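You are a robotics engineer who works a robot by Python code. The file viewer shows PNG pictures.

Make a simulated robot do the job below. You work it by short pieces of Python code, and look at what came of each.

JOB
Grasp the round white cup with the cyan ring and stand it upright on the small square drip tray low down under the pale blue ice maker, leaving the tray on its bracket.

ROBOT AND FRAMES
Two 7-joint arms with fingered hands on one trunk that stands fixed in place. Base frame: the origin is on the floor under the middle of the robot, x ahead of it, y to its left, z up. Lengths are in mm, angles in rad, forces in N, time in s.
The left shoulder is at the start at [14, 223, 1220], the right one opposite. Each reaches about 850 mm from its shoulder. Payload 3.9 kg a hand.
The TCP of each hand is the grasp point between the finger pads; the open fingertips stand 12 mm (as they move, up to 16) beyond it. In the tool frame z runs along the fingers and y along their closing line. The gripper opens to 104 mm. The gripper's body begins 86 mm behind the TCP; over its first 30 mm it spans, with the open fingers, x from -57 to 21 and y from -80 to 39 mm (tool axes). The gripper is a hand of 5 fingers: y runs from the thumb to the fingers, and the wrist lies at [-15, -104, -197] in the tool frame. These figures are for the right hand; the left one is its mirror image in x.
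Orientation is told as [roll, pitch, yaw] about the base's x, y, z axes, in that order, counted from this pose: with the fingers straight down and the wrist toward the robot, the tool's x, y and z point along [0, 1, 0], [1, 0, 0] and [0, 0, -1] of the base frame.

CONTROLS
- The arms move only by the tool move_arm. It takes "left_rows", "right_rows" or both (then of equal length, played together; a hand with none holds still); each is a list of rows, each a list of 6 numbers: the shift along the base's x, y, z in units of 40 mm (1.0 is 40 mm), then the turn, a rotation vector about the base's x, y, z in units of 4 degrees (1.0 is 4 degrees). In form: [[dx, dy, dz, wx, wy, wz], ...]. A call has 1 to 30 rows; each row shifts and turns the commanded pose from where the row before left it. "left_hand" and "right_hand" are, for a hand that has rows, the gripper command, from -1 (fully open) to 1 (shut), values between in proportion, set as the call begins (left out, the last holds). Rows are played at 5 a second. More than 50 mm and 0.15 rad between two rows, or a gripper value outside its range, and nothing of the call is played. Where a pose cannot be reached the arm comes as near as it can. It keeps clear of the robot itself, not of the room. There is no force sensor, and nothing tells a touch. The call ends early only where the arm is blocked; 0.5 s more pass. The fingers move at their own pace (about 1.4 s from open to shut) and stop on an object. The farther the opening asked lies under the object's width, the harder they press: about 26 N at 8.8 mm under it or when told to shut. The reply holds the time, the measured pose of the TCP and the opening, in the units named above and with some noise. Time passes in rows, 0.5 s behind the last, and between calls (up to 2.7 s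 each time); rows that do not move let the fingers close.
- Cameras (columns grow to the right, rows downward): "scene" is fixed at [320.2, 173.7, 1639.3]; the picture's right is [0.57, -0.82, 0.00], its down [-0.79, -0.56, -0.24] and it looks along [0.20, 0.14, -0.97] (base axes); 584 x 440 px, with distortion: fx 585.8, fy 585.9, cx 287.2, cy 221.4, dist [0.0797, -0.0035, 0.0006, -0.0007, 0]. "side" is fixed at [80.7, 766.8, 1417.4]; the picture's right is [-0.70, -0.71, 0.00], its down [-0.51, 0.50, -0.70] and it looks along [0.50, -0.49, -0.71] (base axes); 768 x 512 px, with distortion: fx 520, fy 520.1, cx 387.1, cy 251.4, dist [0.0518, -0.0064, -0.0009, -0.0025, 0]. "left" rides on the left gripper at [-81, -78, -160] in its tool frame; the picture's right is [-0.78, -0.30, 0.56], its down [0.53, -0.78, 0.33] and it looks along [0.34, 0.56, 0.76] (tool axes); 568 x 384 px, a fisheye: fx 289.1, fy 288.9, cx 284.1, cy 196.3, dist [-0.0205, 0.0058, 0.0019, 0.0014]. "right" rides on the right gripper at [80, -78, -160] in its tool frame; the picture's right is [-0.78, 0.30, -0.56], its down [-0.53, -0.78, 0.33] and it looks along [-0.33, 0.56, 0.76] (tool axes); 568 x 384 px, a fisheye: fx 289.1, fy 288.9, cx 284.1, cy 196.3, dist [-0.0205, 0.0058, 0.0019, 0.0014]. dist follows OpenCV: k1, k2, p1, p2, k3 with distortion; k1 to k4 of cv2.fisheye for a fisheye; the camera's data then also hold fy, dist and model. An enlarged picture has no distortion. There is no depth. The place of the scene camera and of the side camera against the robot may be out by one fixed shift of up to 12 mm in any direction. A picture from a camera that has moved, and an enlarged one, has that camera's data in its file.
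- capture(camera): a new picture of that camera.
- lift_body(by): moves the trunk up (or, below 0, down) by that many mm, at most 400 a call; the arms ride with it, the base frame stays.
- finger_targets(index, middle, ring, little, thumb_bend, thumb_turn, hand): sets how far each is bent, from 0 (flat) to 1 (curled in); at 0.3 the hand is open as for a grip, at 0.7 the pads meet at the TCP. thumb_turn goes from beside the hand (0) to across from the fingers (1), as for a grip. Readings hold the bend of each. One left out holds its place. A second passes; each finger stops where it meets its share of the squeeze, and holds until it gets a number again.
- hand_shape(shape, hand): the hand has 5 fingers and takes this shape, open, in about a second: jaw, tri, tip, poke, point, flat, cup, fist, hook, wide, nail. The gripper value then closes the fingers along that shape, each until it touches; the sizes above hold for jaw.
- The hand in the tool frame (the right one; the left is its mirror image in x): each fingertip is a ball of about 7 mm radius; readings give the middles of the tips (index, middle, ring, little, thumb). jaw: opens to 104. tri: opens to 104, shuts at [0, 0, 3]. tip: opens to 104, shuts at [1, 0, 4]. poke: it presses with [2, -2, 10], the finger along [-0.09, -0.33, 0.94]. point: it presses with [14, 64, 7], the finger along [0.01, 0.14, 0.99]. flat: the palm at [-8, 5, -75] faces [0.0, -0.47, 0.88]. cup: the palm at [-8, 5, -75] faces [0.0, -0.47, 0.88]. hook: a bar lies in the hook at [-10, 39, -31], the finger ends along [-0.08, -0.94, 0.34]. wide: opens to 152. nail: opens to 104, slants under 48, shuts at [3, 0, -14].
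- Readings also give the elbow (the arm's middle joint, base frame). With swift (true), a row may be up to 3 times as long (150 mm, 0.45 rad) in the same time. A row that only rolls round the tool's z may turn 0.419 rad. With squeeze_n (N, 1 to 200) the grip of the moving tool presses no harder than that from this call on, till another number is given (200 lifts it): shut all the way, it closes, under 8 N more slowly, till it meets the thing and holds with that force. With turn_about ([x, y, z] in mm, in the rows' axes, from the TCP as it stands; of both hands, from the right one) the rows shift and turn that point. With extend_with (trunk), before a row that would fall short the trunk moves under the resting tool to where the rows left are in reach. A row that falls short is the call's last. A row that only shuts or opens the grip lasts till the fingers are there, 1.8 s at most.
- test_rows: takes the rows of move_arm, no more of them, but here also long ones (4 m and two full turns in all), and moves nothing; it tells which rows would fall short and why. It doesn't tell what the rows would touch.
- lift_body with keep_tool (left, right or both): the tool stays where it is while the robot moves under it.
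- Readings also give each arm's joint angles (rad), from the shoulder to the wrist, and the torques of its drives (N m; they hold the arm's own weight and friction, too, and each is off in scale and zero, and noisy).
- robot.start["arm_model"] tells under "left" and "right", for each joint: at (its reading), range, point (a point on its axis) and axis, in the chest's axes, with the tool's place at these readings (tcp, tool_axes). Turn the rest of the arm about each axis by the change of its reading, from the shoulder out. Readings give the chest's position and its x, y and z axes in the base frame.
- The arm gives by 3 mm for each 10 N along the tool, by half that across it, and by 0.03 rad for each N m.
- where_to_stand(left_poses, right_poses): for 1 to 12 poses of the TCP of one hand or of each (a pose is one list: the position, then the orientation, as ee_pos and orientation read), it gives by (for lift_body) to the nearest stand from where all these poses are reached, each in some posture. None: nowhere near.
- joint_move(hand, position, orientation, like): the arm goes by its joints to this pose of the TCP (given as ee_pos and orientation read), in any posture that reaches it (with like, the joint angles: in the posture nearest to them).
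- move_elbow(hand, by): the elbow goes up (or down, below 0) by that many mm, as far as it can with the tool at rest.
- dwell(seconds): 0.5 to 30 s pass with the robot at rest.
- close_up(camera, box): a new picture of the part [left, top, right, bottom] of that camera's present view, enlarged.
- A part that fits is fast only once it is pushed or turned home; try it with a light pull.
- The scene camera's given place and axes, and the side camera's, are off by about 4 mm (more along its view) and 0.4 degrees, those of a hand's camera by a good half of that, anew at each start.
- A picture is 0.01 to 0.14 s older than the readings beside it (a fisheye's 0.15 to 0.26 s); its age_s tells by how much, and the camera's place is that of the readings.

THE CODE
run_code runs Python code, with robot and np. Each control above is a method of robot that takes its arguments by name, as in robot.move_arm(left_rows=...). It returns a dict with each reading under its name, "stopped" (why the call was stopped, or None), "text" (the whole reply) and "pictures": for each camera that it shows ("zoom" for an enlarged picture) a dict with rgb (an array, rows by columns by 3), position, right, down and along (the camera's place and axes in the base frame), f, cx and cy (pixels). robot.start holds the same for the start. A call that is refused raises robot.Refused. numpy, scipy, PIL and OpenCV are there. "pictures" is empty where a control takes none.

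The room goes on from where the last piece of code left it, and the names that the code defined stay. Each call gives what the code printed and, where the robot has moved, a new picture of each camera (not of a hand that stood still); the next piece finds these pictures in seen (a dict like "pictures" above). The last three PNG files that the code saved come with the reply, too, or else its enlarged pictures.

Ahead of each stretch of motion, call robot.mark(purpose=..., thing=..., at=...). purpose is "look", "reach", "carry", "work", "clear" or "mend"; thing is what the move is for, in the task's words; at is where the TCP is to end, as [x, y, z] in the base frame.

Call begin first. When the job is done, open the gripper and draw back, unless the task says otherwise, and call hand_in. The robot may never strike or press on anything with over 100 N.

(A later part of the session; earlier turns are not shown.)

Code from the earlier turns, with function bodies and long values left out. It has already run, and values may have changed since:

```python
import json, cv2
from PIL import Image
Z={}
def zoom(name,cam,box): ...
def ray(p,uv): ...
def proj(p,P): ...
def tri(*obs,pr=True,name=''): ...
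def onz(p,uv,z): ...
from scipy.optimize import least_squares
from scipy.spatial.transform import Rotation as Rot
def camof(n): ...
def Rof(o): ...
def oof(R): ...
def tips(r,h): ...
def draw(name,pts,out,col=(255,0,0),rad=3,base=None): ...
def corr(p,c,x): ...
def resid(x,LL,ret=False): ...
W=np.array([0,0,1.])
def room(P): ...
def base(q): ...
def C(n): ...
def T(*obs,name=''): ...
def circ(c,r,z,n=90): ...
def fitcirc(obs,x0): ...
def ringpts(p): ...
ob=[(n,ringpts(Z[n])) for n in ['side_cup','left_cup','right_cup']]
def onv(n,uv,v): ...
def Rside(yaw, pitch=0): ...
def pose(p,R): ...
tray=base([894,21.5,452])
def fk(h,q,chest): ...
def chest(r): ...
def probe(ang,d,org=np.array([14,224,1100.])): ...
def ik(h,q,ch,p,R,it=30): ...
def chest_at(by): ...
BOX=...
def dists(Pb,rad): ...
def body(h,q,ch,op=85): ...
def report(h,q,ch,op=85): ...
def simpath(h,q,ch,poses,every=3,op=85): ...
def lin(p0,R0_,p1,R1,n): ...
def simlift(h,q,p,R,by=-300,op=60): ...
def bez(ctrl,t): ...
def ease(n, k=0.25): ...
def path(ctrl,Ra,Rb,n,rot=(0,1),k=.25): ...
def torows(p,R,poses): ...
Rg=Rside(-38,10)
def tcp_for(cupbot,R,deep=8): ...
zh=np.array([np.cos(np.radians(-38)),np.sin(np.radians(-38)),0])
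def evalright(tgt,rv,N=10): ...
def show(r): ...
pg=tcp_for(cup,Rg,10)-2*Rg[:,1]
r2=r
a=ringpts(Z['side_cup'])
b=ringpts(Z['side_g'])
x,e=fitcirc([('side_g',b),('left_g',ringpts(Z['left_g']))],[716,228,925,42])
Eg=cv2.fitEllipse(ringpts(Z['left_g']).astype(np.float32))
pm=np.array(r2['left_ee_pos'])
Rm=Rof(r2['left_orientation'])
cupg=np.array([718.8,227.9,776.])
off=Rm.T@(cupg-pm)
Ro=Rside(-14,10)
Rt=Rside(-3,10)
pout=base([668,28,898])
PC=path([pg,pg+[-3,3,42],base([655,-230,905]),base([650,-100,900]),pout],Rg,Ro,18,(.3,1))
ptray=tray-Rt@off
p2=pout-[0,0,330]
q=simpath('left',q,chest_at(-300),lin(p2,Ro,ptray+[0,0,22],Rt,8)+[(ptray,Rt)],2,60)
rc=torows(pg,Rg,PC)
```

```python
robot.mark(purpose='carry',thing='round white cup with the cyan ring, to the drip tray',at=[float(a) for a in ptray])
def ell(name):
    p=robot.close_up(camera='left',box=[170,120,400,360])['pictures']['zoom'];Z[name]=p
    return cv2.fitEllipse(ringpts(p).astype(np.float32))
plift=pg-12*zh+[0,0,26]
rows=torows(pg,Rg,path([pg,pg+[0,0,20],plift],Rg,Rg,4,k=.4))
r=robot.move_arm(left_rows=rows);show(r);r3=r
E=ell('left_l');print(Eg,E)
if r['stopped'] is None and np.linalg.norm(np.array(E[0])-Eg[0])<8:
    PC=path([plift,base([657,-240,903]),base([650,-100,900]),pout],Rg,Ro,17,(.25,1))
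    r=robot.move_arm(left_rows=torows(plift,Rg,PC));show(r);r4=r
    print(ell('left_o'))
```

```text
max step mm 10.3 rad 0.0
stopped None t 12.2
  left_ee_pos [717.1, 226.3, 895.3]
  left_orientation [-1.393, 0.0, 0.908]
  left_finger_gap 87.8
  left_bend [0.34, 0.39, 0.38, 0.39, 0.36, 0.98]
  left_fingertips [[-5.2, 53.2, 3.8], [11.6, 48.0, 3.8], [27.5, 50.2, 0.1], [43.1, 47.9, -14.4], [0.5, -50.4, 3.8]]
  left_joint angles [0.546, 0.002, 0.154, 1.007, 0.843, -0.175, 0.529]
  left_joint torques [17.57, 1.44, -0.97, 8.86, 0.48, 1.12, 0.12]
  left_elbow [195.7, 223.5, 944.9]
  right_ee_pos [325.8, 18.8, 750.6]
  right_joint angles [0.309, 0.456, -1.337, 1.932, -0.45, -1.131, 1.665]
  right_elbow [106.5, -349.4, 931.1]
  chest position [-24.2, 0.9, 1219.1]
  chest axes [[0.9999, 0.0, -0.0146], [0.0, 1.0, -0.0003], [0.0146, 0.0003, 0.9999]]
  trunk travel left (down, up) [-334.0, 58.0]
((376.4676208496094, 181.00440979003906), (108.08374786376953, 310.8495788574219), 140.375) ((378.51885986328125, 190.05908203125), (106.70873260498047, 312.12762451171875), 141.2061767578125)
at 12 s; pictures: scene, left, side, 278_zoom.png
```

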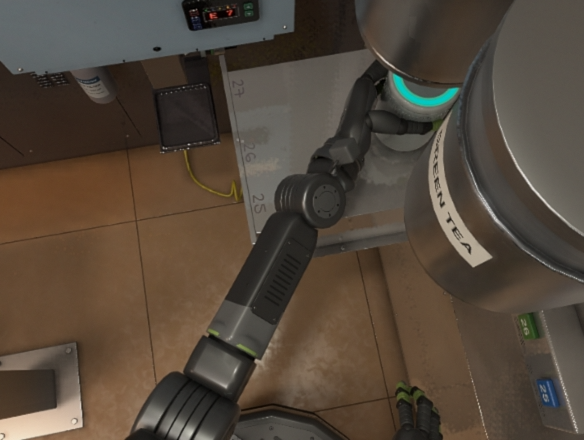

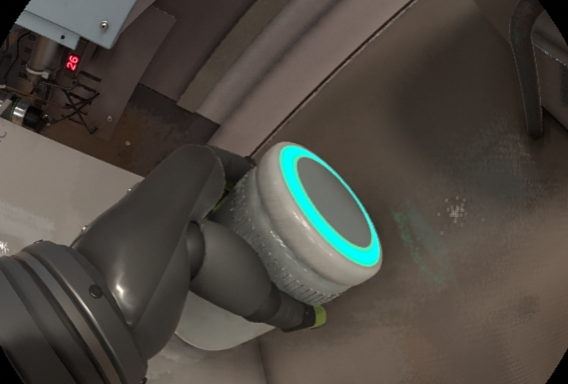

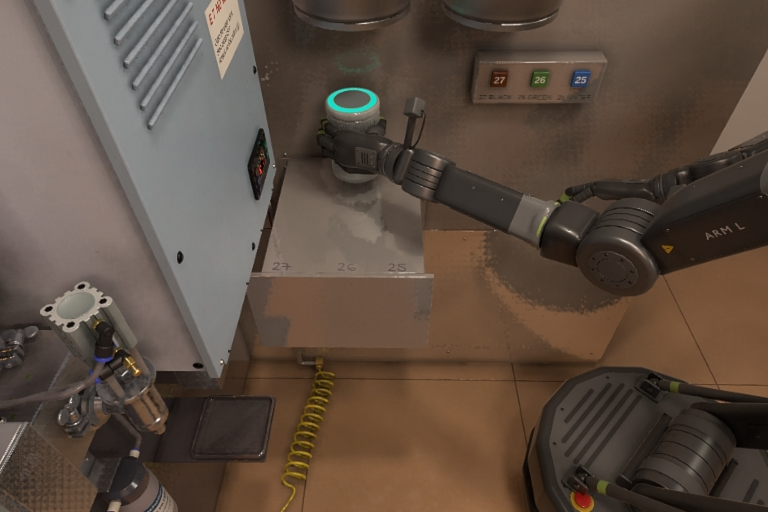

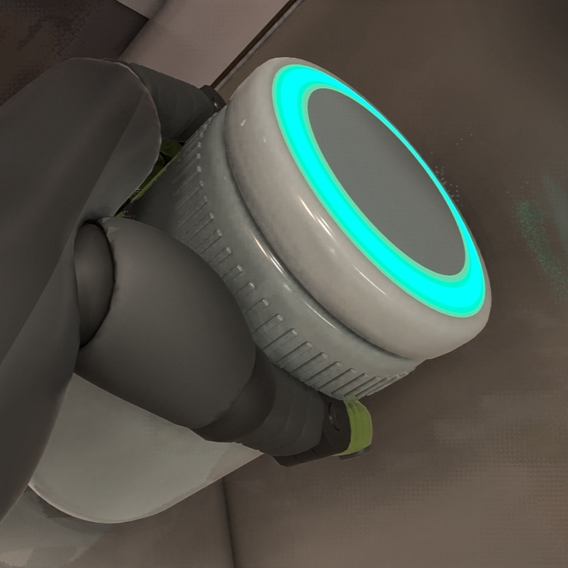

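```python
PC=path([plift,base([657,-240,903]),base([650,-100,900]),pout],Rg,Ro,17,(.25,1))
r=robot.move_arm(left_rows=torows(plift,Rg,PC));show(r);r4=r
print(E,ell('left_o'));print(pout,oof(Ro))
```

```text
max step mm 26.8 rad 0.04
stopped None t 16.3
  left_ee_pos [453.0, 489.0, 900.3]
  left_orientation [-1.392, 0.0, 1.327]
  left_finger_gap 86.7
  left_bend [0.34, 0.39, 0.38, 0.39, 0.36, 0.98]
  left_fingertips [[-5.2, 53.2, 3.8], [12.7, 47.3, 4.2], [28.2, 48.9, 0.8], [44.4, 48.1, -13.5], [-0.6, -50.1, 3.0]]
  left_joint angles [-0.089, 0.049, 0.665, 1.782, 0.759, -0.38, 0.806]
  left_joint torques [6.59, 5.34, 0.71, 9.35, 0.49, 1.46, 0.12]
  left_elbow [-6.0, 248.3, 896.2]
  right_ee_pos [325.6, 19.8, 751.9]
  right_joint angles [0.309, 0.456, -1.337, 1.932, -0.45, -1.133, 1.663]
  right_elbow [106.5, -349.4, 931.1]
  chest position [-26.1, 0.9, 1219.0]
  chest axes [[0.9999, 0.0, -0.0132], [0.0, 1.0, -0.0009], [0.0132, 0.0009, 0.9999]]
  trunk travel left (down, up) [-334.0, 58.0]
((378.51885986328125, 190.05908203125), (106.70873260498047, 312.12762451171875), 141.2061767578125) ((379.66851806640625, 193.70138549804688), (105.68377685546875, 312.859619140625), 141.5298614501953)
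[452.54833996 492.14631971 898.        ] [-1.39626340e+00  2.22044605e-16  1.32645023e+00]
at 16 s; pictures: scene, left, side, 281_zoom.png
```

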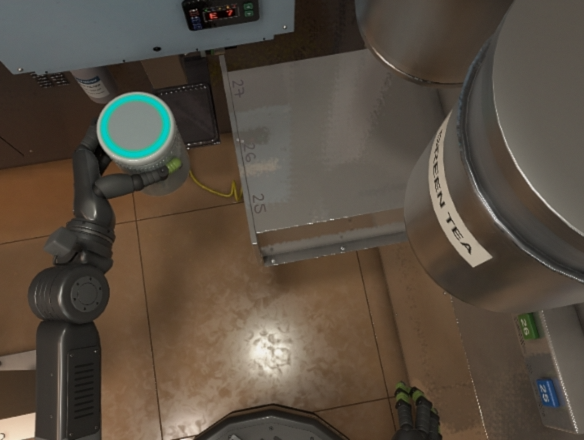

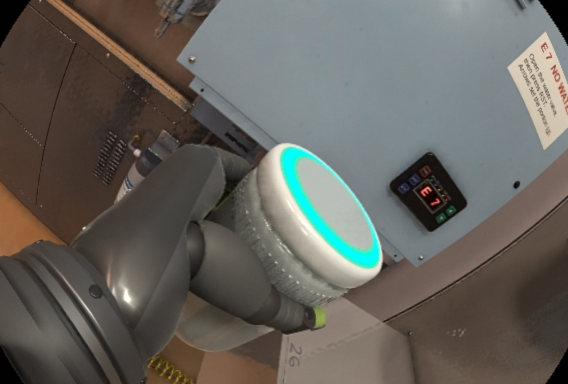

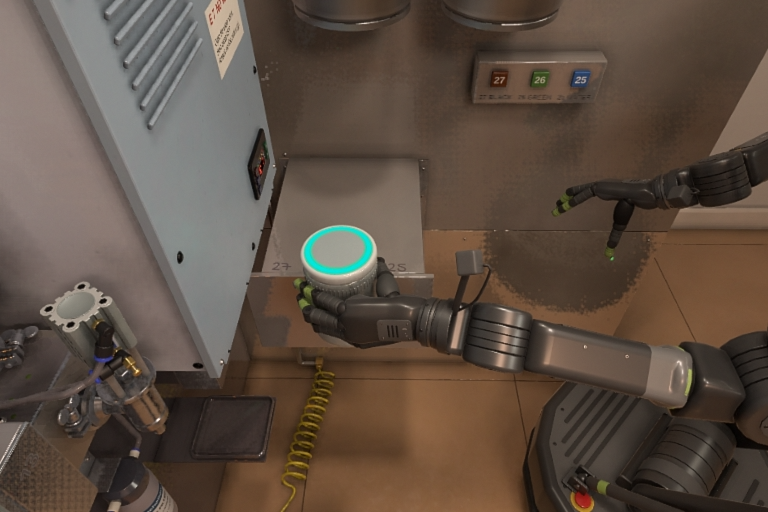

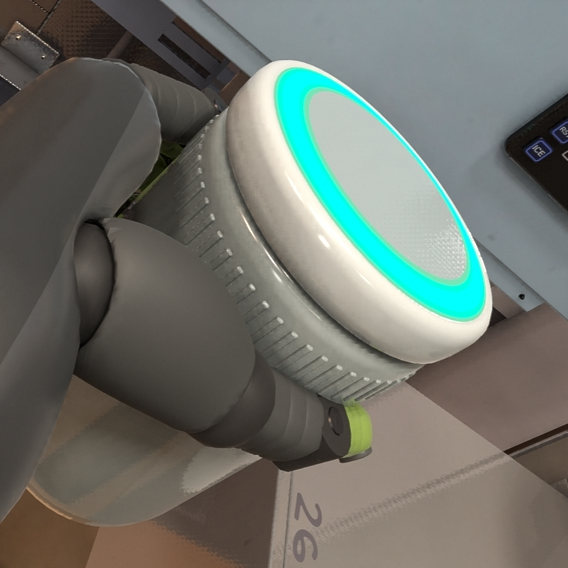

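```python
zoom('scene_o','scene',[80,80,200,210]);zoom('side_o','side',[280,215,410,345])
def fitring(obs,x0,rad=None):
    def f(x):
        n=np.array([x[3],x[4],1.]);n/=np.linalg.norm(n);r=[]
        for nm,pts in obs:
            c=C(nm)
            for uv in pts:
                o,d=ray(c,uv);q=o+d*((x[:3]-o)@n)/(d@n)
                r.append(np.linalg.norm(q-x[:3])-(x[5] if rad is None else rad))
        return np.array(r)
    s=least_squares(f,list(x0)+[0,0,42.6],loss='soft_l1');return s.x,np.std(s.fun)
x,e=fitring([(n,ringpts(Z[n])) for n in('scene_o','side_o')],[445,495,950]);print(x.round(3),e)
pm=np.array(r4['left_ee_pos']);Rm=Rof(r4['left_orientation'])
print('expected top',pm+Rm@off+[0,0,148.5])
x0_,e=fitring([('side_cup',ringpts(Z['side_cup'])),ob[3],ob[1],ob[2]],[718,228,925]);print(x0_.round(3),e)
# in-hand change from the hand camera alone
def inhand(nm,r):
    x,e=fitring([(nm,ringpts(Z[nm]))],np.array(r['left_ee_pos'])+[0,0,52],42.7)
    Rm=Rof(r['left_orientation']);n=np.array([x[3],x[4],1.]);n/=np.linalg.norm(n)
    print(nm,'ctr',(Rm.T@(x[:3]-r['left_ee_pos'])).round(1),'n',(Rm.T@n).round(3),'world n',n.round(3),round(e,2))
inhand('left_g',r2);inhand('left_l',r3);inhand('left_o',r4)
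```

```text
scene_o {'position': array([ 320.2,  173.7, 1639.3]), 'right': array([ 0.5743, -0.8186,  0.    ]), 'down': array([-0.7949, -0.5577, -0.239 ]), 'along': array([ 0.1957,  0.1373, -0.971 ]), 'f': 2007.9, 'cx': 791.8, 'cy': 481.5, 'age_s': 0.127, 'rgb': (443, 584, 3)}
side_o {'position': array([  80.7,  766.8, 1417.4]), 'right': array([-0.6996, -0.7146,  0.    ]), 'down': array([-0.5107,  0.5   , -0.6995]), 'along': array([ 0.4998, -0.4893, -0.7147]), 'f': 2049.9, 'cx': 549.0, 'cy': 143.4, 'age_s': 0.08, 'rgb': (512, 768, 3)}
[4.45094e+02 4.91368e+02 9.51325e+02 2.60000e-02 7.00000e-03 4.25510e+01] 0.15601721641081656
expected top [443.22453194 492.57373243 953.9002178 ]
[ 7.18130e+02  2.27556e+02  9.24246e+02 -5.00000e-03  0.00000e+00
  4.24780e+01] 0.43634058851518154
left_g ctr [-47.4   3.2 -19.5] n [-0.984  0.017 -0.176] world n [0.007 0.007 1.   ] 0.05
left_l ctr [-48.6   0.4 -17.6] n [-0.987  0.014 -0.159] world n [0.023 0.    1.   ] 0.05
left_o ctr [-46.5   0.7 -16.9] n [-0.988  0.016 -0.153] world n [0.028 0.01  1.   ] 0.04
at 16 s; pictures: z_scene_o.png, z_side_o.png
```

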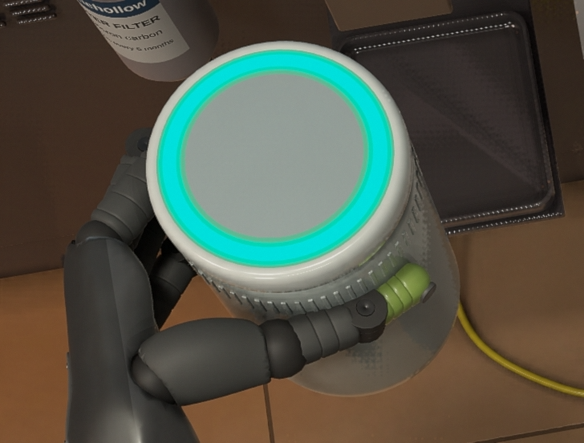

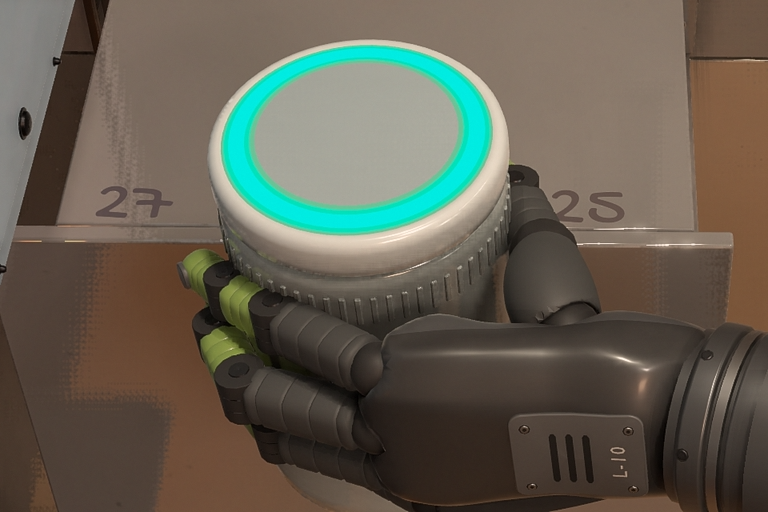

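```python
r=robot.lift_body(by=-160);show(r);r5=r
e0=np.array(r4['right_elbow']);e1=np.array(r['right_elbow']);ep=e1+(e1-e0)*140/160
cl=dists(ep[None],np.array([65.]));print(ep,{k:round(v) for k,v in cl.items() if v<150})
print(room(r['left_ee_pos']))
if r['stopped'] is None and min(cl.values())>35 and abs(room(r['left_ee_pos'])[1]-26)<15:
    r=robot.lift_body(by=-140);show(r);r5=r
    print(report('right',r['right_joint angles'],chest(r),60));print(report('left',r['left_joint angles'],chest(r),60))
```

```text
stopped None t 18.9
  left_ee_pos [451.3, 490.3, 739.9]
  left_orientation [-1.398, 0.001, 1.327]
  left_finger_gap 86.4
  left_bend [0.35, 0.4, 0.38, 0.39, 0.37, 0.98]
  left_fingertips [[-5.0, 51.0, 5.3], [9.8, 45.9, 4.5], [29.0, 48.3, 1.5], [42.9, 47.7, -13.9], [-0.4, -50.9, 2.7]]
  left_joint angles [-0.082, 0.072, 0.675, 1.899, 0.799, -0.368, 0.883]
  left_joint torques [3.56, 6.59, 1.35, 8.67, 0.53, 1.56, 0.07]
  left_elbow [-8.9, 257.7, 727.5]
  right_ee_pos [324.7, 19.9, 591.8]
  right_joint angles [-0.195, 0.152, -0.719, 2.035, -0.543, -0.829, 0.977]
  right_elbow [-43.9, -258.6, 738.5]
  chest position [18.6, 0.8, 1055.3]
  chest axes [[0.9858, -0.0002, -0.1681], [0.0, 1.0, -0.0014], [0.1681, 0.0013, 0.9858]]
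  trunk travel left (down, up) [-174.0, 218.0]
[-175.5   -179.15   569.975] {}
[665.81174517  27.57716447 739.9       ]
stopped None t 21.2
  left_ee_pos [452.8, 490.5, 600.6]
  left_orientation [-1.4, 0.004, 1.331]
  left_finger_gap 86.5
  left_bend [0.35, 0.39, 0.38, 0.4, 0.37, 0.99]
  left_fingertips [[-5.9, 53.3, 4.6], [10.5, 47.0, 5.0], [27.4, 49.3, 1.4], [44.2, 48.0, -14.0], [0.2, -50.2, 2.3]]
  left_joint angles [-0.058, 0.096, 0.744, 2.108, 0.862, -0.363, 1.019]
  left_joint torques [-1.0, 6.26, 3.04, 8.09, 0.48, 1.69, 0.08]
  left_elbow [-11.5, 269.4, 583.1]
  right_ee_pos [325.6, 18.9, 451.6]
  right_joint angles [-0.096, 0.213, -0.836, 2.22, -0.744, -0.894, 1.054]
  right_elbow [-26.0, -279.5, 589.4]
  chest position [96.2, 1.2, 889.7]
  chest axes [[0.9008, -0.0006, -0.4342], [0.0, 1.0, -0.0014], [0.4342, 0.0012, 0.9008]]
  trunk travel left (down, up) [-34.0, 358.0]
q [-0.1   0.21 -0.84  2.22 -0.74 -0.89  1.05] elbow [ -24. -279.  589.] wall:88 cab:107
q [-0.06  0.1   0.74  2.11  0.86 -0.36  1.02] elbow [-12. 267. 582.] shelf:69 chute:147
at 21 s; pictures: scene, right, left, side
```

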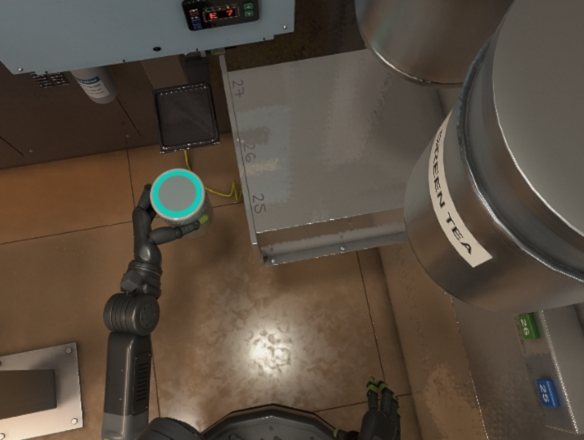

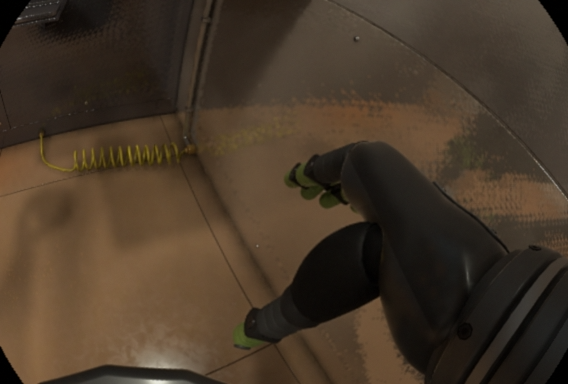

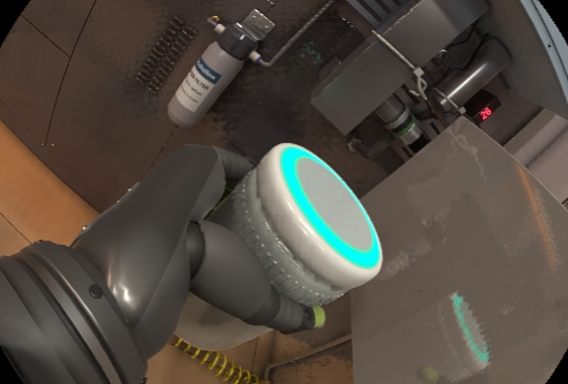

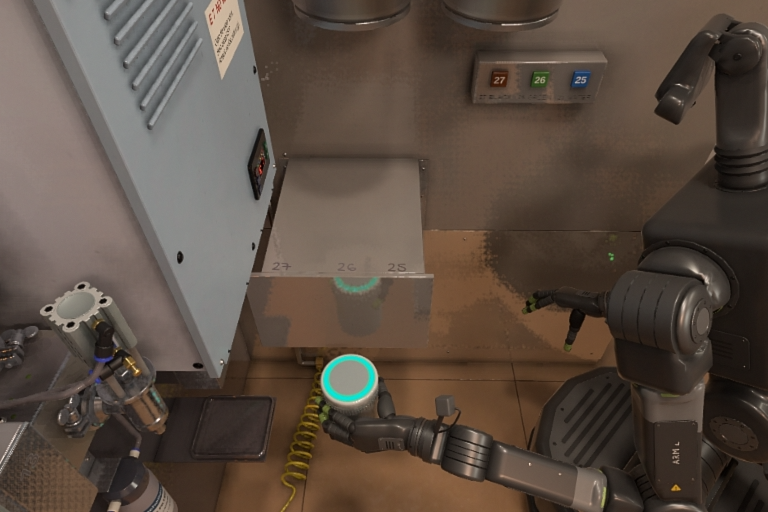

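```python
zoom('scene_d','scene',[130,150,230,245]);zoom('side_d','side',[300,340,410,445])
x,e=fitring([(n,ringpts(Z[n])) for n in('scene_d','side_d')],[445,495,650]);print(x.round(3),e);xr=x
pm=np.array(r5['left_ee_pos']);Rm=Rof(r5['left_orientation'])
print('top in tool',Rm.T@(x[:3]-pm))
ell('left_d');inhand('left_d',r5)
zoom('left_ch','left',[220,20,440,200])
zoom('side_t','side',[180,385,285,470]);zoom('scene_t','scene',[145,75,230,160])
```

```text
scene_d {'position': array([ 320.2,  173.7, 1639.3]), 'right': array([ 0.5743, -0.8186,  0.    ]), 'down': array([-0.7949, -0.5577, -0.239 ]), 'along': array([ 0.1957,  0.1373, -0.971 ]), 'f': 2736.2, 'cx': 789.9, 'cy': 332.7, 'age_s': 0.072, 'rgb': (443, 584, 3)}
side_d {'position': array([  80.7,  766.8, 1417.4]), 'right': array([-0.6996, -0.7146,  0.    ]), 'down': array([-0.5107,  0.5   , -0.6995]), 'along': array([ 0.4998, -0.4893, -0.7147]), 'f': 2556.4, 'cx': 540.9, 'cy': -434.1, 'age_s': 0.092, 'rgb': (512, 768, 3)}
[4.44543e+02 4.94417e+02 6.54440e+02 1.30000e-02 8.00000e-03 4.25110e+01] 0.08330970571722293
top in tool [-51.54237411   1.62854654 -17.97357361]
left_d ctr [-46.2   1.8 -17.9] n [-0.988  0.01  -0.155] world n [0.018 0.01  1.   ] 0.04
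left_ch {'position': array([294.5, 451.3, 707.2]), 'right': array([ 0.5917, -0.448 ,  0.6701]), 'down': array([ 0.0421, -0.8131, -0.5806]), 'along': array([ 0.8051,  0.3717, -0.4623]), 'f': 582.3, 'cx': 152.2, 'cy': 514.9, 'age_s': 0.252, 'rgb': (568, 568, 3)}
side_t {'position': array([  80.7,  766.8, 1417.4]), 'right': array([-0.6996, -0.7146,  0.    ]), 'down': array([-0.5107,  0.5   , -0.6995]), 'along': array([ 0.4998, -0.4893, -0.7147]), 'f': 3157.4, 'cx': 1309.9, 'cy': -801.5, 'age_s': 0.092, 'rgb': (512, 768, 3)}
scene_t {'position': array([ 320.2,  173.7, 1639.3]), 'right': array([ 0.5743, -0.8186,  0.    ]), 'down': array([-0.7949, -0.5577, -0.239 ]), 'along': array([ 0.1957,  0.1373, -0.971 ]), 'f': 3069.1, 'cx': 811.1, 'cy': 762.6, 'age_s': 0.072, 'rgb': (443, 584, 3)}
at 21 s; pictures: z_left_ch.png, z_side_t.png, z_scene_t.png
```

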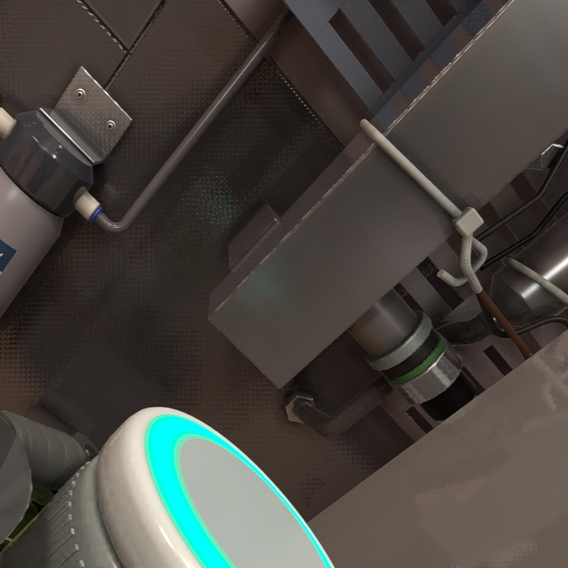

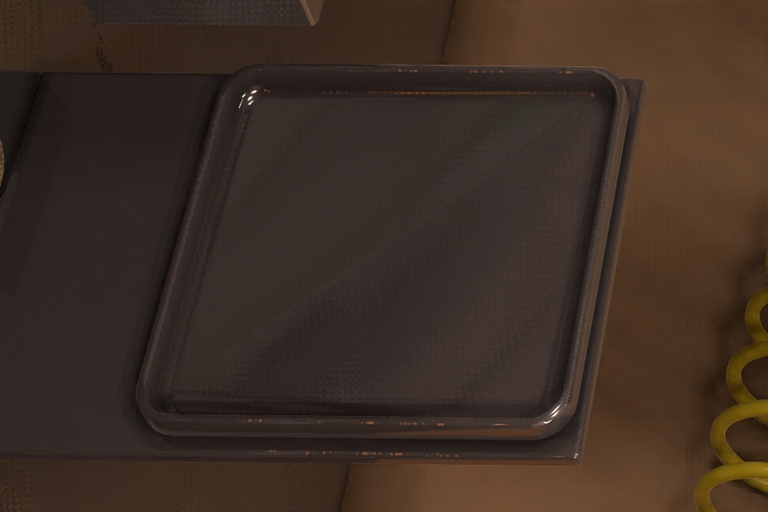

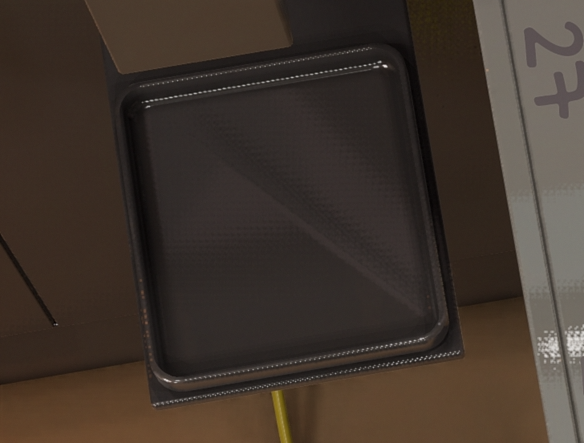

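```python
T(('left_ch',(281,388)),('scene_t',(292,44)),('left_tray',(220,190)),name='chute R')
T(('left_ch',(209,320)),('scene_t',(120,74)),('side_t',(318,24)),name='chute L')
T(('scene_t',(463,355)),('side_t',(645,81)),name='brk fr');T(('scene_t',(152,405)),('side_t',(580,459)),name='brk fl')
for z in(450,455,460,465):
    print(z,'side',[room(onz(C('side_t'),uv,z))[:2].round(1) for uv in[(400,69),(400,422),(180,240),(605,240)]])
    print(z,'scen',[room(onz(C('scene_t'),uv,z))[:2].round(1) for uv in[(427,200),(137,230),(250,66),(300,363)]])
def rect(u0,u1,v0,v1,z,n=40):
    t=np.linspace(0,1,n)[:,None];c=np.array([[u0,v0,z],[u1,v0,z],[u1,v1,z],[u0,v1,z],[u0,v0,z]])
    return base(np.vstack([c[i]+t*(c[i+1]-c[i]) for i in range(4)]))
def bright(n,g=0.55): return np.ascontiguousarray((255*(Z[n]['rgb']/255.)**g).astype(np.uint8))
for i,n in enumerate(['side_t','scene_t','left_tray']):
    im=draw(C(n),rect(828,962,-37,81,459),None,rad=1,base=bright(n))
    im=draw(C(n),circ(base([895,22,0]),42,451),None,col=(0,255,0),rad=1,base=im)
    Image.fromarray(im).save(f'/workdir/c{i}.png')
```

```text
chute R [624.8 610.3 640.6] res [0.6, 0.8, 1.2]
    room [873.4 -10.3 640.6]
chute L [580.6 651.8 640.4] res [1.7, 0.9, 2.2]
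    room [871.4  50.3 640.4]
brk fr [613.3 554.  447.4] res [0.4, 0.4]
    room [825.4 -41.9 447.4]
brk fl [522.8 644.5 448.5] res [0.2, 0.2]
    room [825.4  86.1 448.5]
450 side [array([908.1, -44.3]), array([882.5,  75.8]), array([966.1,  17.1]), array([829.1,  15.7])]
450 scen [array([894. , -37.6]), array([902. ,  82.1]), array([966.9,  26.3]), array([832.3,  24. ])]
455 side [array([906.5, -41.5]), array([881.,  78.]), array([964.2,  19.6]), array([827.9,  18.2])]
455 scen [array([891.7, -37.9]), array([899.7,  81.4]), array([964.3,  25.8]), array([830.3,  23.5])]
460 side [array([904.9, -38.7]), array([879.5,  80.1]), array([962.2,  22. ]), array([826.7,  20.6])]
460 scen [array([889.4, -38.1]), array([897.4,  80.6]), array([961.6,  25.2]), array([828.2,  23. ])]
465 side [array([903.2, -36. ]), array([878. ,  82.3]), array([960.3,  24.5]), array([825.5,  23.1])]
465 scen [array([887.1, -38.4]), array([895. ,  79.8]), array([959. ,  24.7]), array([826.2,  22.5])]
at 21 s; pictures: c0.png, c1.png, c2.png
```

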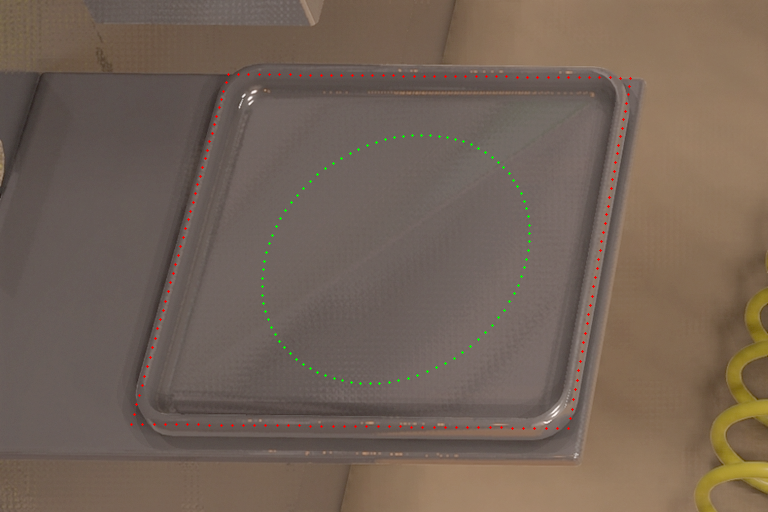

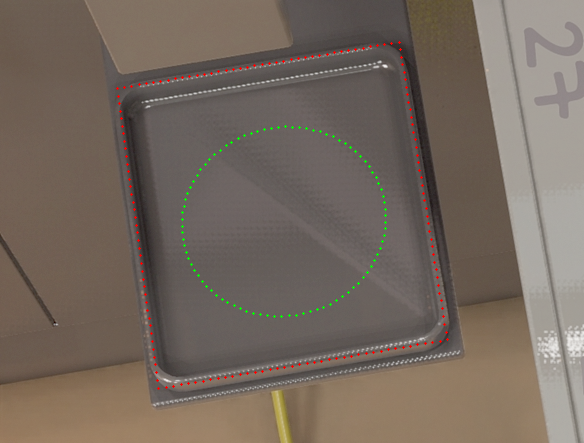

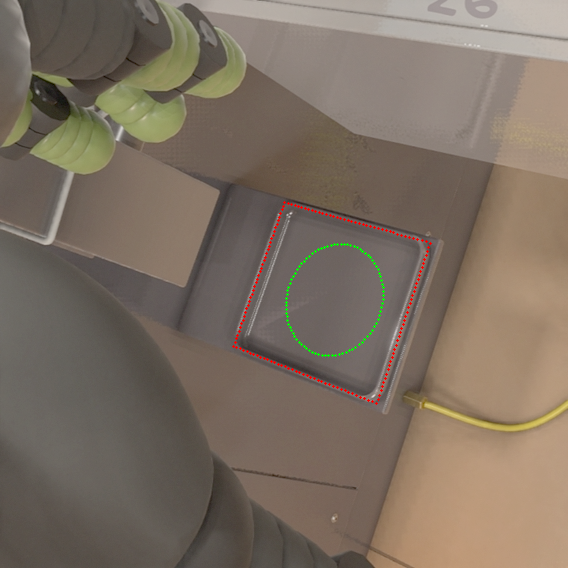

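```python
n=np.array([0.013,0.006,1]);n/=np.linalg.norm(n)
bot=xr[:3]-148.5*n
offb=Rm.T@(bot-pm);offt=Rm.T@(xr[:3]-pm)
ax=np.cross(n,W);Rl=Rot.from_rotvec(ax).as_matrix()
Rt=Rot.from_rotvec([0,0,np.radians(11)]).as_matrix()@Rl@Rm
rb=room(bot);print(rb)
TC=np.array([894.5,21.])
PB=path([bot,base([720,26,477]),base([760,21,477]),base([TC[0],TC[1],477])],Rm,Rt,13,(0,.7),k=.3)
PB+=[(base([TC[0],TC[1],z]),Rt) for z in(471,465,461)]
PT=[(b-R@offb,R) for b,R in PB]
print([room(b).round(0) for b,R in PB])
q=simpath('left',r5['left_joint angles'],chest(r5),PT,2,60)
rows=torows(pm,Rm,PT);t=robot.test_rows(left_rows=rows)['text'];print(t)
if t.startswith('every row'):
    r=robot.move_arm(left_rows=rows);show(r);r6=r;print(PT[-1][0],oof(Rt))
```

```text
[661.94989407  36.00167387 505.95560957]
[array([668.,  35., 503.]), array([679.,  33., 498.]), array([696.,  31., 492.]), array([718.,  28., 486.]), array([741.,  25., 482.]), array([764.,  24., 479.]), array([787.,  23., 478.]), array([811.,  22., 477.]), array([834.,  21., 477.]), array([857.,  21., 477.]), array([876.,  21., 477.]), array([888.,  21., 477.]), array([895.,  21., 477.]), array([895.,  21., 471.]), array([895.,  21., 465.]), array([895.,  21., 461.])]
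1 [467. 501. 593.] err 0.000 q [ 0.01  0.1   0.74  2.05  0.83 -0.36  1.02] elbow [  7. 267. 573.] shelf:66 chute:133
3 [498. 525. 580.] err 0.000 q [ 0.15  0.11  0.74  1.93  0.75 -0.36  1.01] elbow [ 50. 270. 559.] shelf:58 chute:104
5 [533. 555. 574.] err 0.000 q [ 0.3   0.13  0.75  1.79  0.67 -0.36  1.  ] elbow [ 98. 277. 551.] shelf:52 chute:74
7 [567. 587. 572.] err 0.000 q [ 0.45  0.16  0.77  1.65  0.6  -0.35  0.99] elbow [146. 288. 552.] shelf:48 chute:57
9 [601. 619. 572.] err 0.000 q [ 0.55  0.25  0.74  1.47  0.61 -0.31  0.98] elbow [179. 317. 563.] shelf:47 chute:49
11 [623. 641. 572.] err 0.000 q [ 0.61  0.34  0.69  1.34  0.64 -0.27  0.97] elbow [197. 342. 575.] chute:46 shelf:56
13 [627. 646. 566.] err 0.000 q [ 0.62  0.36  0.67  1.29  0.67 -0.23  0.97] elbow [199. 349. 578.] chute:50 shelf:60
15 [627. 646. 556.] err 0.000 q [ 0.61  0.38  0.64  1.26  0.7  -0.19  0.96] elbow [195. 353. 579.] brk:55 chute:59
max step mm 23.3 rad 0.027
every row is in reach
left fingertips at the last pose, as now bent (base frame): [[634.0, 699.0, 560.0], [632.0, 693.0, 543.0], [626.0, 695.0, 527.0], [608.0, 695.0, 514.0], [627.0, 596.0, 554.0]]
stopped None t 25.5
  left_ee_pos [626.0, 646.5, 555.0]
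  left_orientation [-1.402, -0.005, 1.521]
  left_finger_gap 86.3
  left_bend [0.35, 0.4, 0.38, 0.4, 0.37, 0.98]
  left_fingertips [[-4.4, 51.6, 4.3], [11.4, 46.5, 4.7], [28.1, 47.9, 1.8], [44.1, 46.5, -13.7], [0.2, -50.2, 2.3]]
  left_joint angles [0.606, 0.367, 0.653, 1.276, 0.688, -0.211, 0.958]
  left_joint torques [8.8, 10.94, 1.52, 9.09, 0.26, 1.51, 0.12]
  left_elbow [195.3, 353.2, 576.7]
  right_ee_pos [325.6, 19.5, 451.3]
  right_joint angles [-0.099, 0.216, -0.836, 2.22, -0.744, -0.892, 1.058]
  right_elbow [-28.5, -280.1, 590.1]
  chest position [97.7, 1.0, 889.5]
  chest axes [[0.9, -0.0009, -0.4359], [0.0, 1.0, -0.002], [0.4359, 0.0018, 0.9]]
  trunk travel left (down, up) [-34.0, 358.0]
[627.13587591 645.5369209  555.7489592 ] [-1.41120183 -0.00491503  1.52299134]
at 25 s; pictures: scene, left, side
```

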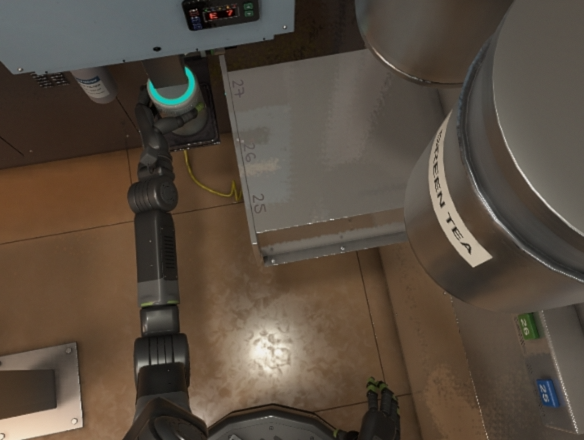

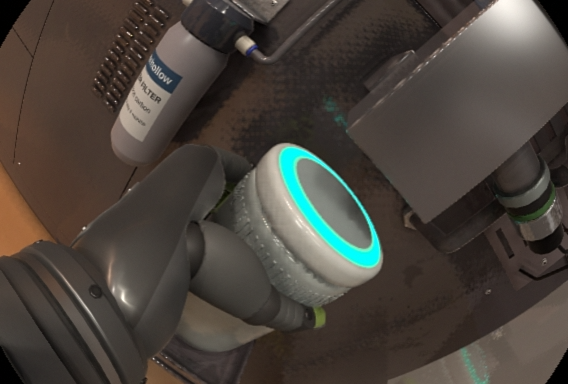

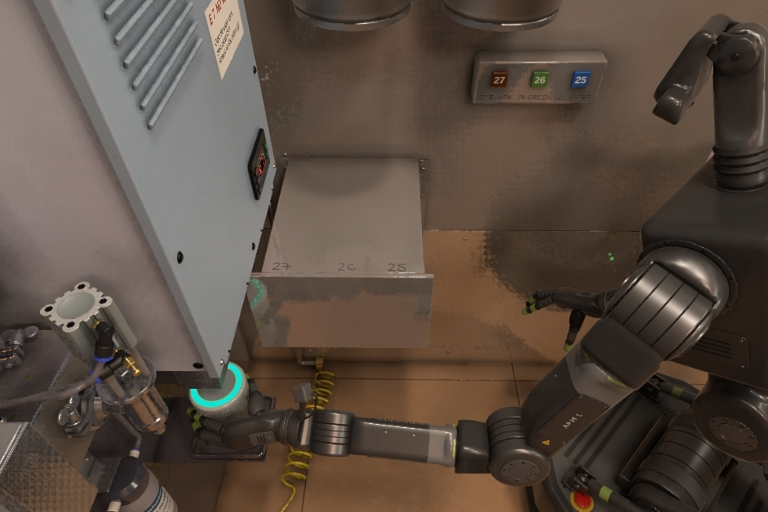

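```python
print(ell('left_h'));inhand('left_h',r6)
zoom('side_h','side',[170,350,300,470]);zoom('scene_h','scene',[130,55,235,160]);zoom('left_b','left',[140,280,290,384])
def ringarc(nm,x):
    # outer edge points of the ring near the predicted circle
    p=Z[nm];pts=ringpts(p);pc=proj(C(nm),circ(x,42.5,x[2],720))
    d=np.linalg.norm(pts[:,None]-pc[None],axis=2).min(1);return pts[d<9]
pm=np.array(r6['left_ee_pos']);Rm=Rof(r6['left_orientation']);tp=pm+Rm@offt;print('pred top',tp,room(tp))
x,e=fitring([(n,ringarc(n,tp)) for n in('scene_h','side_h')],tp,42.5);print(x.round(3),e,room(x[:3]));xh=x
```

```text
((378.5008544921875, 192.9337158203125), (108.89773559570312, 313.812255859375), 140.86131286621094)
left_h ctr [-48.6   1.6 -19.7] n [-0.986  0.015 -0.166] world n [0.003 0.01  1.   ] 0.06
side_h {'position': array([  80.7,  766.8, 1417.4]), 'right': array([-0.6996, -0.7146,  0.    ]), 'down': array([-0.5107,  0.5   , -0.6995]), 'along': array([ 0.4998, -0.4893, -0.7147]), 'f': 2238.2, 'cx': 1030.0, 'cy': -419.8, 'age_s': 0.094, 'rgb': (512, 768, 3)}
scene_h {'position': array([ 320.2,  173.7, 1639.3]), 'right': array([ 0.5743, -0.8186,  0.    ]), 'down': array([-0.7949, -0.5577, -0.239 ]), 'along': array([ 0.1957,  0.1373, -0.971 ]), 'f': 2487.5, 'cx': 733.4, 'cy': 701.7, 'age_s': 0.074, 'rgb': (443, 584, 3)}
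left_b {'position': array([476.7, 576.4, 662.7]), 'right': array([ 0.6637, -0.3363,  0.6681]), 'down': array([ 0.1979, -0.7824, -0.5904]), 'along': array([ 0.7214,  0.5241, -0.4528]), 'f': 827.4, 'cx': 547.9, 'cy': -196.8, 'age_s': 0.22, 'rgb': (568, 568, 3)}
pred top [617.01967394 648.30862508 608.83679467] [894.72222066  22.12462953 608.83679467]
[6.16225e+02 6.47134e+02 6.10000e+02 3.00000e-03 7.00000e-03 4.26000e+01] 0.18590986705311063 [893.32986991  21.85639901 609.9997792 ]
at 25 s; pictures: z_side_h.png, z_scene_h.png, z_left_b.png
```

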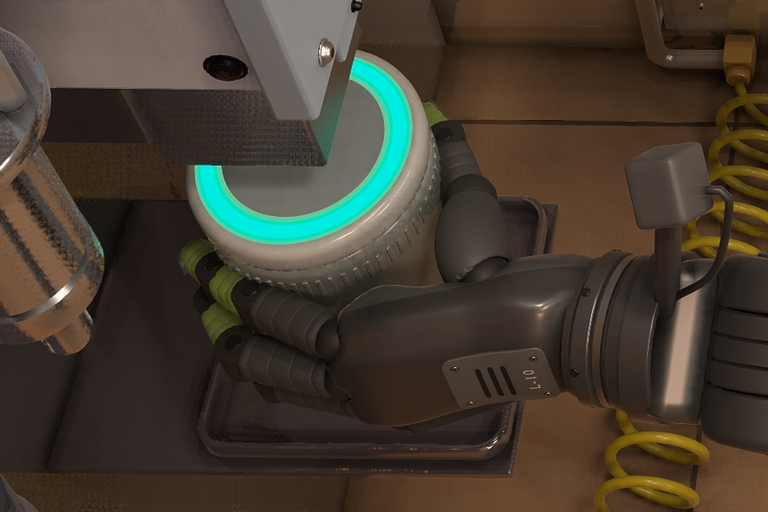

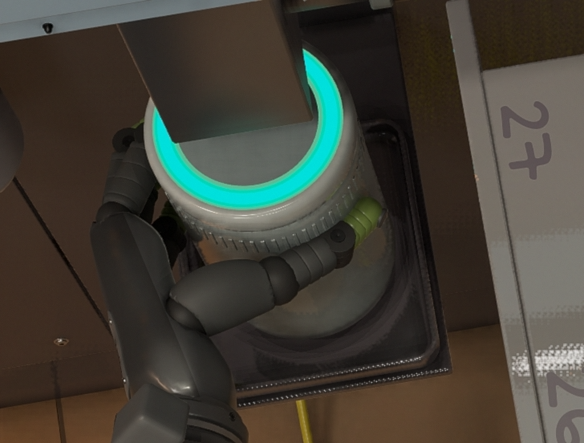

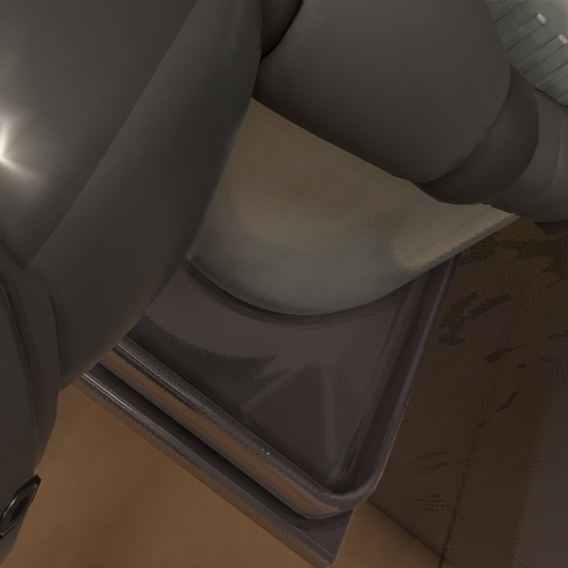

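```python
r=robot.move_arm(left_rows=[[0.8/40,0.3/40,-4.5/40,0,0,0],[0.5/40,0,-3.5/40,0,0,0],[0,0,-2.5/40,0,0,0]]);show(r);r7=r
print(ell('left_p'));inhand('left_p',r7)
zoom('side_p','side',[170,350,300,470]);zoom('scene_p','scene',[130,55,235,160]);zoom('left_b2','left',[140,280,290,384])
tp=xh[:3]+[1,0,-9]
x,e=fitring([(n,ringarc(n,tp)) for n in('scene_p','side_p')],tp,42.5);print(x.round(3),e,room(x[:3]));xp=x
```

```text
stopped None t 26.3
  left_ee_pos [627.9, 647.1, 546.6]
  left_orientation [-1.402, -0.009, 1.521]
  left_finger_gap 86.3
  left_bend [0.35, 0.4, 0.38, 0.4, 0.37, 0.98]
  left_fingertips [[-4.4, 51.6, 4.3], [11.4, 46.5, 4.7], [26.2, 48.4, 1.4], [44.1, 46.5, -13.7], [-1.4, -49.8, 3.0]]
  left_joint angles [0.6, 0.386, 0.618, 1.234, 0.717, -0.164, 0.955]
  left_joint torques [7.01, 10.49, 1.42, 6.43, 0.22, 0.91, 0.07]
  left_elbow [194.4, 358.0, 579.5]
  right_ee_pos [325.3, 19.4, 451.4]
  right_joint angles [-0.099, 0.215, -0.836, 2.22, -0.744, -0.892, 1.058]
  right_elbow [-28.5, -280.1, 590.1]
  chest position [97.2, 0.6, 889.7]
  chest axes [[0.9003, -0.0007, -0.4352], [0.0, 1.0, -0.0015], [0.4352, 0.0014, 0.9003]]
  trunk travel left (down, up) [-34.0, 358.0]
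((378.53765869140625, 191.78250122070312), (109.89308166503906, 314.0345764160156), 140.35385131835938)
left_p ctr [-49.1   0.8 -18.1] n [-0.984  0.022 -0.175] world n [-0.007  0.014  1.   ] 0.06
side_p {'position': array([  80.7,  766.8, 1417.4]), 'right': array([-0.6996, -0.7146,  0.    ]), 'down': array([-0.5107,  0.5   , -0.6995]), 'along': array([ 0.4998, -0.4893, -0.7147]), 'f': 2238.2, 'cx': 1030.0, 'cy': -419.8, 'age_s': 0.077, 'rgb': (512, 768, 3)}
scene_p {'position': array([ 320.2,  173.7, 1639.3]), 'right': array([ 0.5743, -0.8186,  0.    ]), 'down': array([-0.7949, -0.5577, -0.239 ]), 'along': array([ 0.1957,  0.1373, -0.971 ]), 'f': 2487.5, 'cx': 733.4, 'cy': 701.7, 'age_s': 0.124, 'rgb': (443, 584, 3)}
left_b2 {'position': array([480.3, 575.6, 654. ]), 'right': array([ 0.6626, -0.3365,  0.6692]), 'down': array([ 0.1991, -0.7821, -0.5905]), 'along': array([ 0.7221,  0.5245, -0.4512]), 'f': 827.4, 'cx': 547.9, 'cy': -196.8, 'age_s': 0.237, 'rgb': (568, 568, 3)}
[6.18211e+02 6.47402e+02 6.01962e+02 1.00000e-03 1.50000e-02 4.26000e+01] 0.0916328852620704 [894.92394574  20.64086599 601.9624813 ]
at 26 s; pictures: scene, left, side, z_side_p.png, z_scene_p.png, z_left_b2.png
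```

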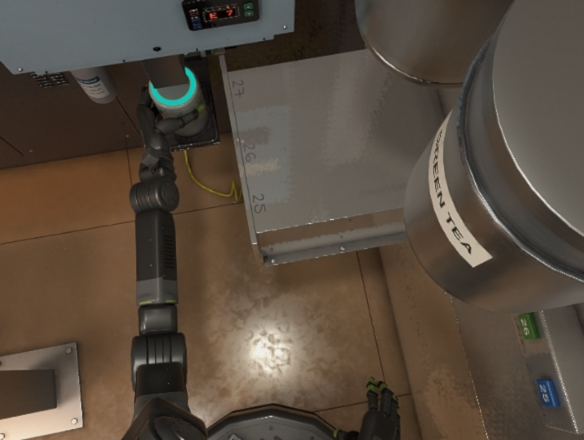

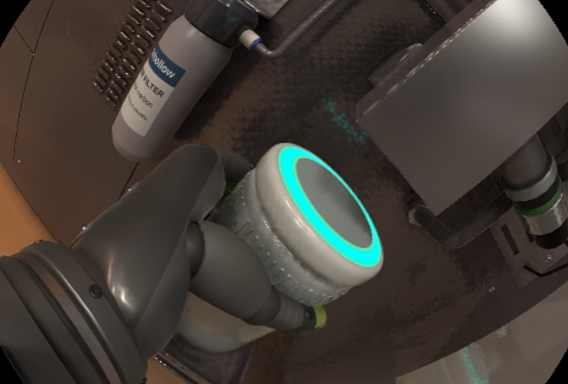

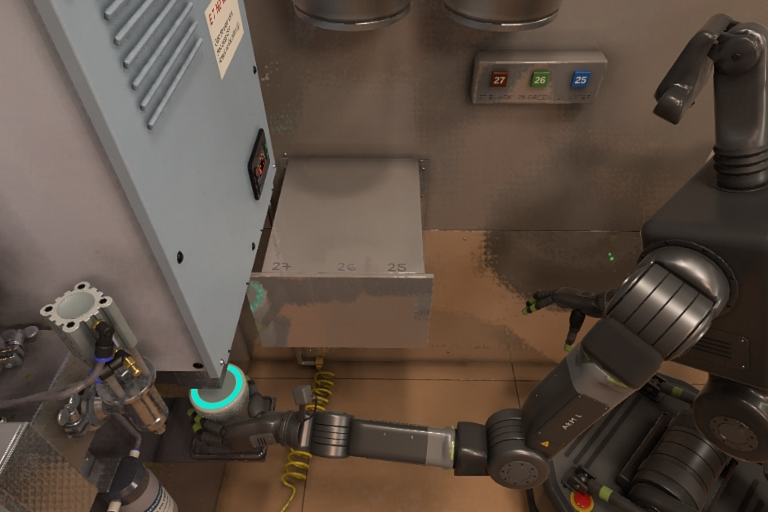

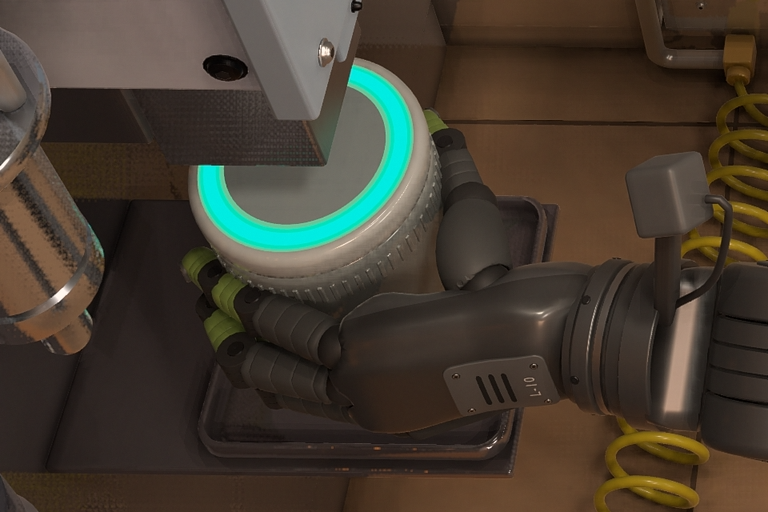

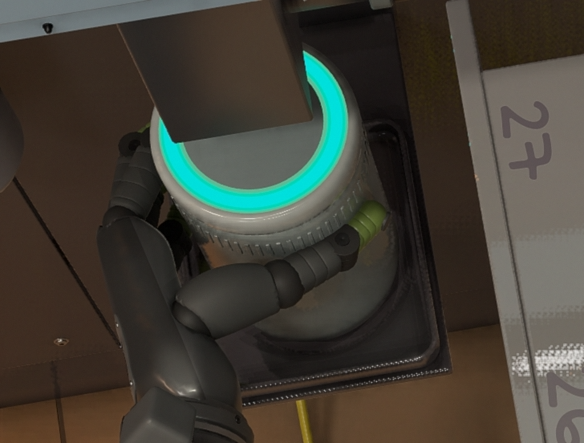

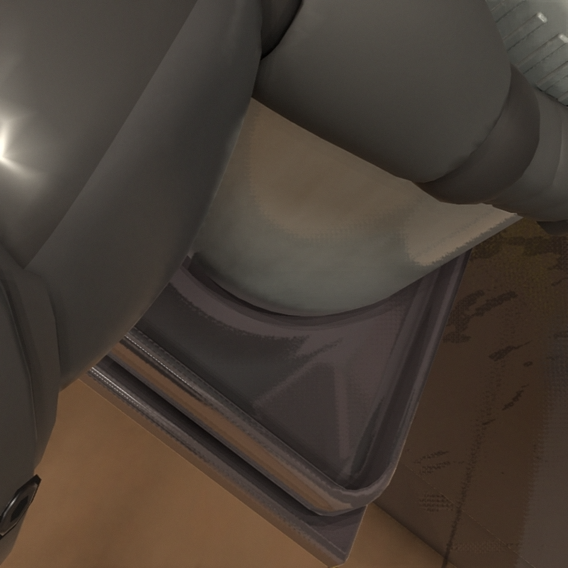

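```python
pm=np.array(r7['left_ee_pos']);Rm=Rof(r7['left_orientation'])
zt=Rm[:,2].copy();zt[2]=0;zt/=np.linalg.norm(zt)
pend=base([745,105,575])
PRt=path([pm,pm-70*zt+[0,0,3],pm-110*zt+[0,0,12],pend],Rm,Rm,11,k=.3)
q=simpath('left',r7['left_joint angles'],chest(r7),PRt,2,85)
rows=torows(pm,Rm,PRt);t=robot.test_rows(left_rows=rows)['text'];print(t)
robot.mark(purpose='clear',thing='round white cup with the cyan ring',at=[float(a) for a in pend])
r=robot.move_arm(left_rows=[[0]*6],left_hand=-1);print(r['stopped'],r['left_finger_gap'],r['left_ee_pos'],r['left_fingertips'])
if r['left_finger_gap']>135 and t.startswith('every row'):
    r=robot.move_arm(left_rows=rows);show(r);r8=r
```

```text
1 [608. 648. 548.] err 0.000 q [ 0.53  0.39  0.63  1.28  0.75 -0.17  0.97] elbow [175. 358. 578.] brk:51 shelf:53
3 [566. 648. 552.] err 0.000 q [ 0.4   0.38  0.68  1.41  0.79 -0.2   1.  ] elbow [135. 355. 574.] filter:52 brk:68
5 [524. 641. 559.] err 0.000 q [ 0.27  0.35  0.74  1.55  0.81 -0.23  1.02] elbow [ 95. 346. 572.] filter:50 brk:90
7 [485. 623. 567.] err 0.000 q [ 0.16  0.28  0.8   1.7   0.83 -0.26  1.04] elbow [ 58. 326. 571.] filter:67 brk:107
9 [458. 605. 574.] err 0.000 q [ 0.08  0.22  0.83  1.81  0.83 -0.27  1.05] elbow [ 32. 306. 573.] filter:92 brk:118
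10 [453. 601. 575.] err 0.000 q [ 0.07  0.21  0.83  1.83  0.83 -0.27  1.05] elbow [ 27. 302. 573.] filter:97 brk:121
max step mm 21.9 rad 0.0
every row is in reach
left fingertips at the last pose, as now bent (base frame): [[460.0, 652.0, 577.0], [458.0, 646.0, 561.0], [453.0, 648.0, 546.0], [434.0, 649.0, 532.0], [453.0, 550.0, 573.0]]
None 151.4 [628.4, 647.3, 544.5] [[-6.5, 82.8, -14.1], [11.0, 82.7, -13.0], [27.9, 83.9, -17.6], [45.4, 76.4, -35.8], [0.2, -83.9, -15.0]]
stopped None t 31.2
  left_ee_pos [452.6, 600.1, 571.0]
  left_orientation [-1.405, -0.01, 1.52]
  left_finger_gap 151.4
  left_bend [0.14, 0.16, 0.12, 0.01, 0.0, 1.0]
  left_fingertips [[-6.5, 82.8, -14.1], [11.0, 82.7, -13.0], [27.9, 83.9, -17.6], [45.4, 76.4, -35.8], [0.2, -83.9, -15.0]]
  left_joint angles [0.072, 0.195, 0.827, 1.827, 0.829, -0.269, 1.038]
  left_joint torques [0.49, 7.68, 2.48, 6.83, 0.07, 1.1, -0.14]
  left_elbow [28.3, 301.3, 569.4]
  right_ee_pos [325.2, 19.5, 451.5]
  right_joint angles [-0.098, 0.215, -0.836, 2.218, -0.744, -0.894, 1.056]
  right_elbow [-24.5, -275.9, 588.2]
  chest position [97.9, 1.0, 889.2]
  chest axes [[0.9006, -0.0006, -0.4347], [0.0, 1.0, -0.0013], [0.4347, 0.0012, 0.9006]]
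  trunk travel left (down, up) [-34.0, 358.0]
at 31 s; pictures: scene, left, side
```

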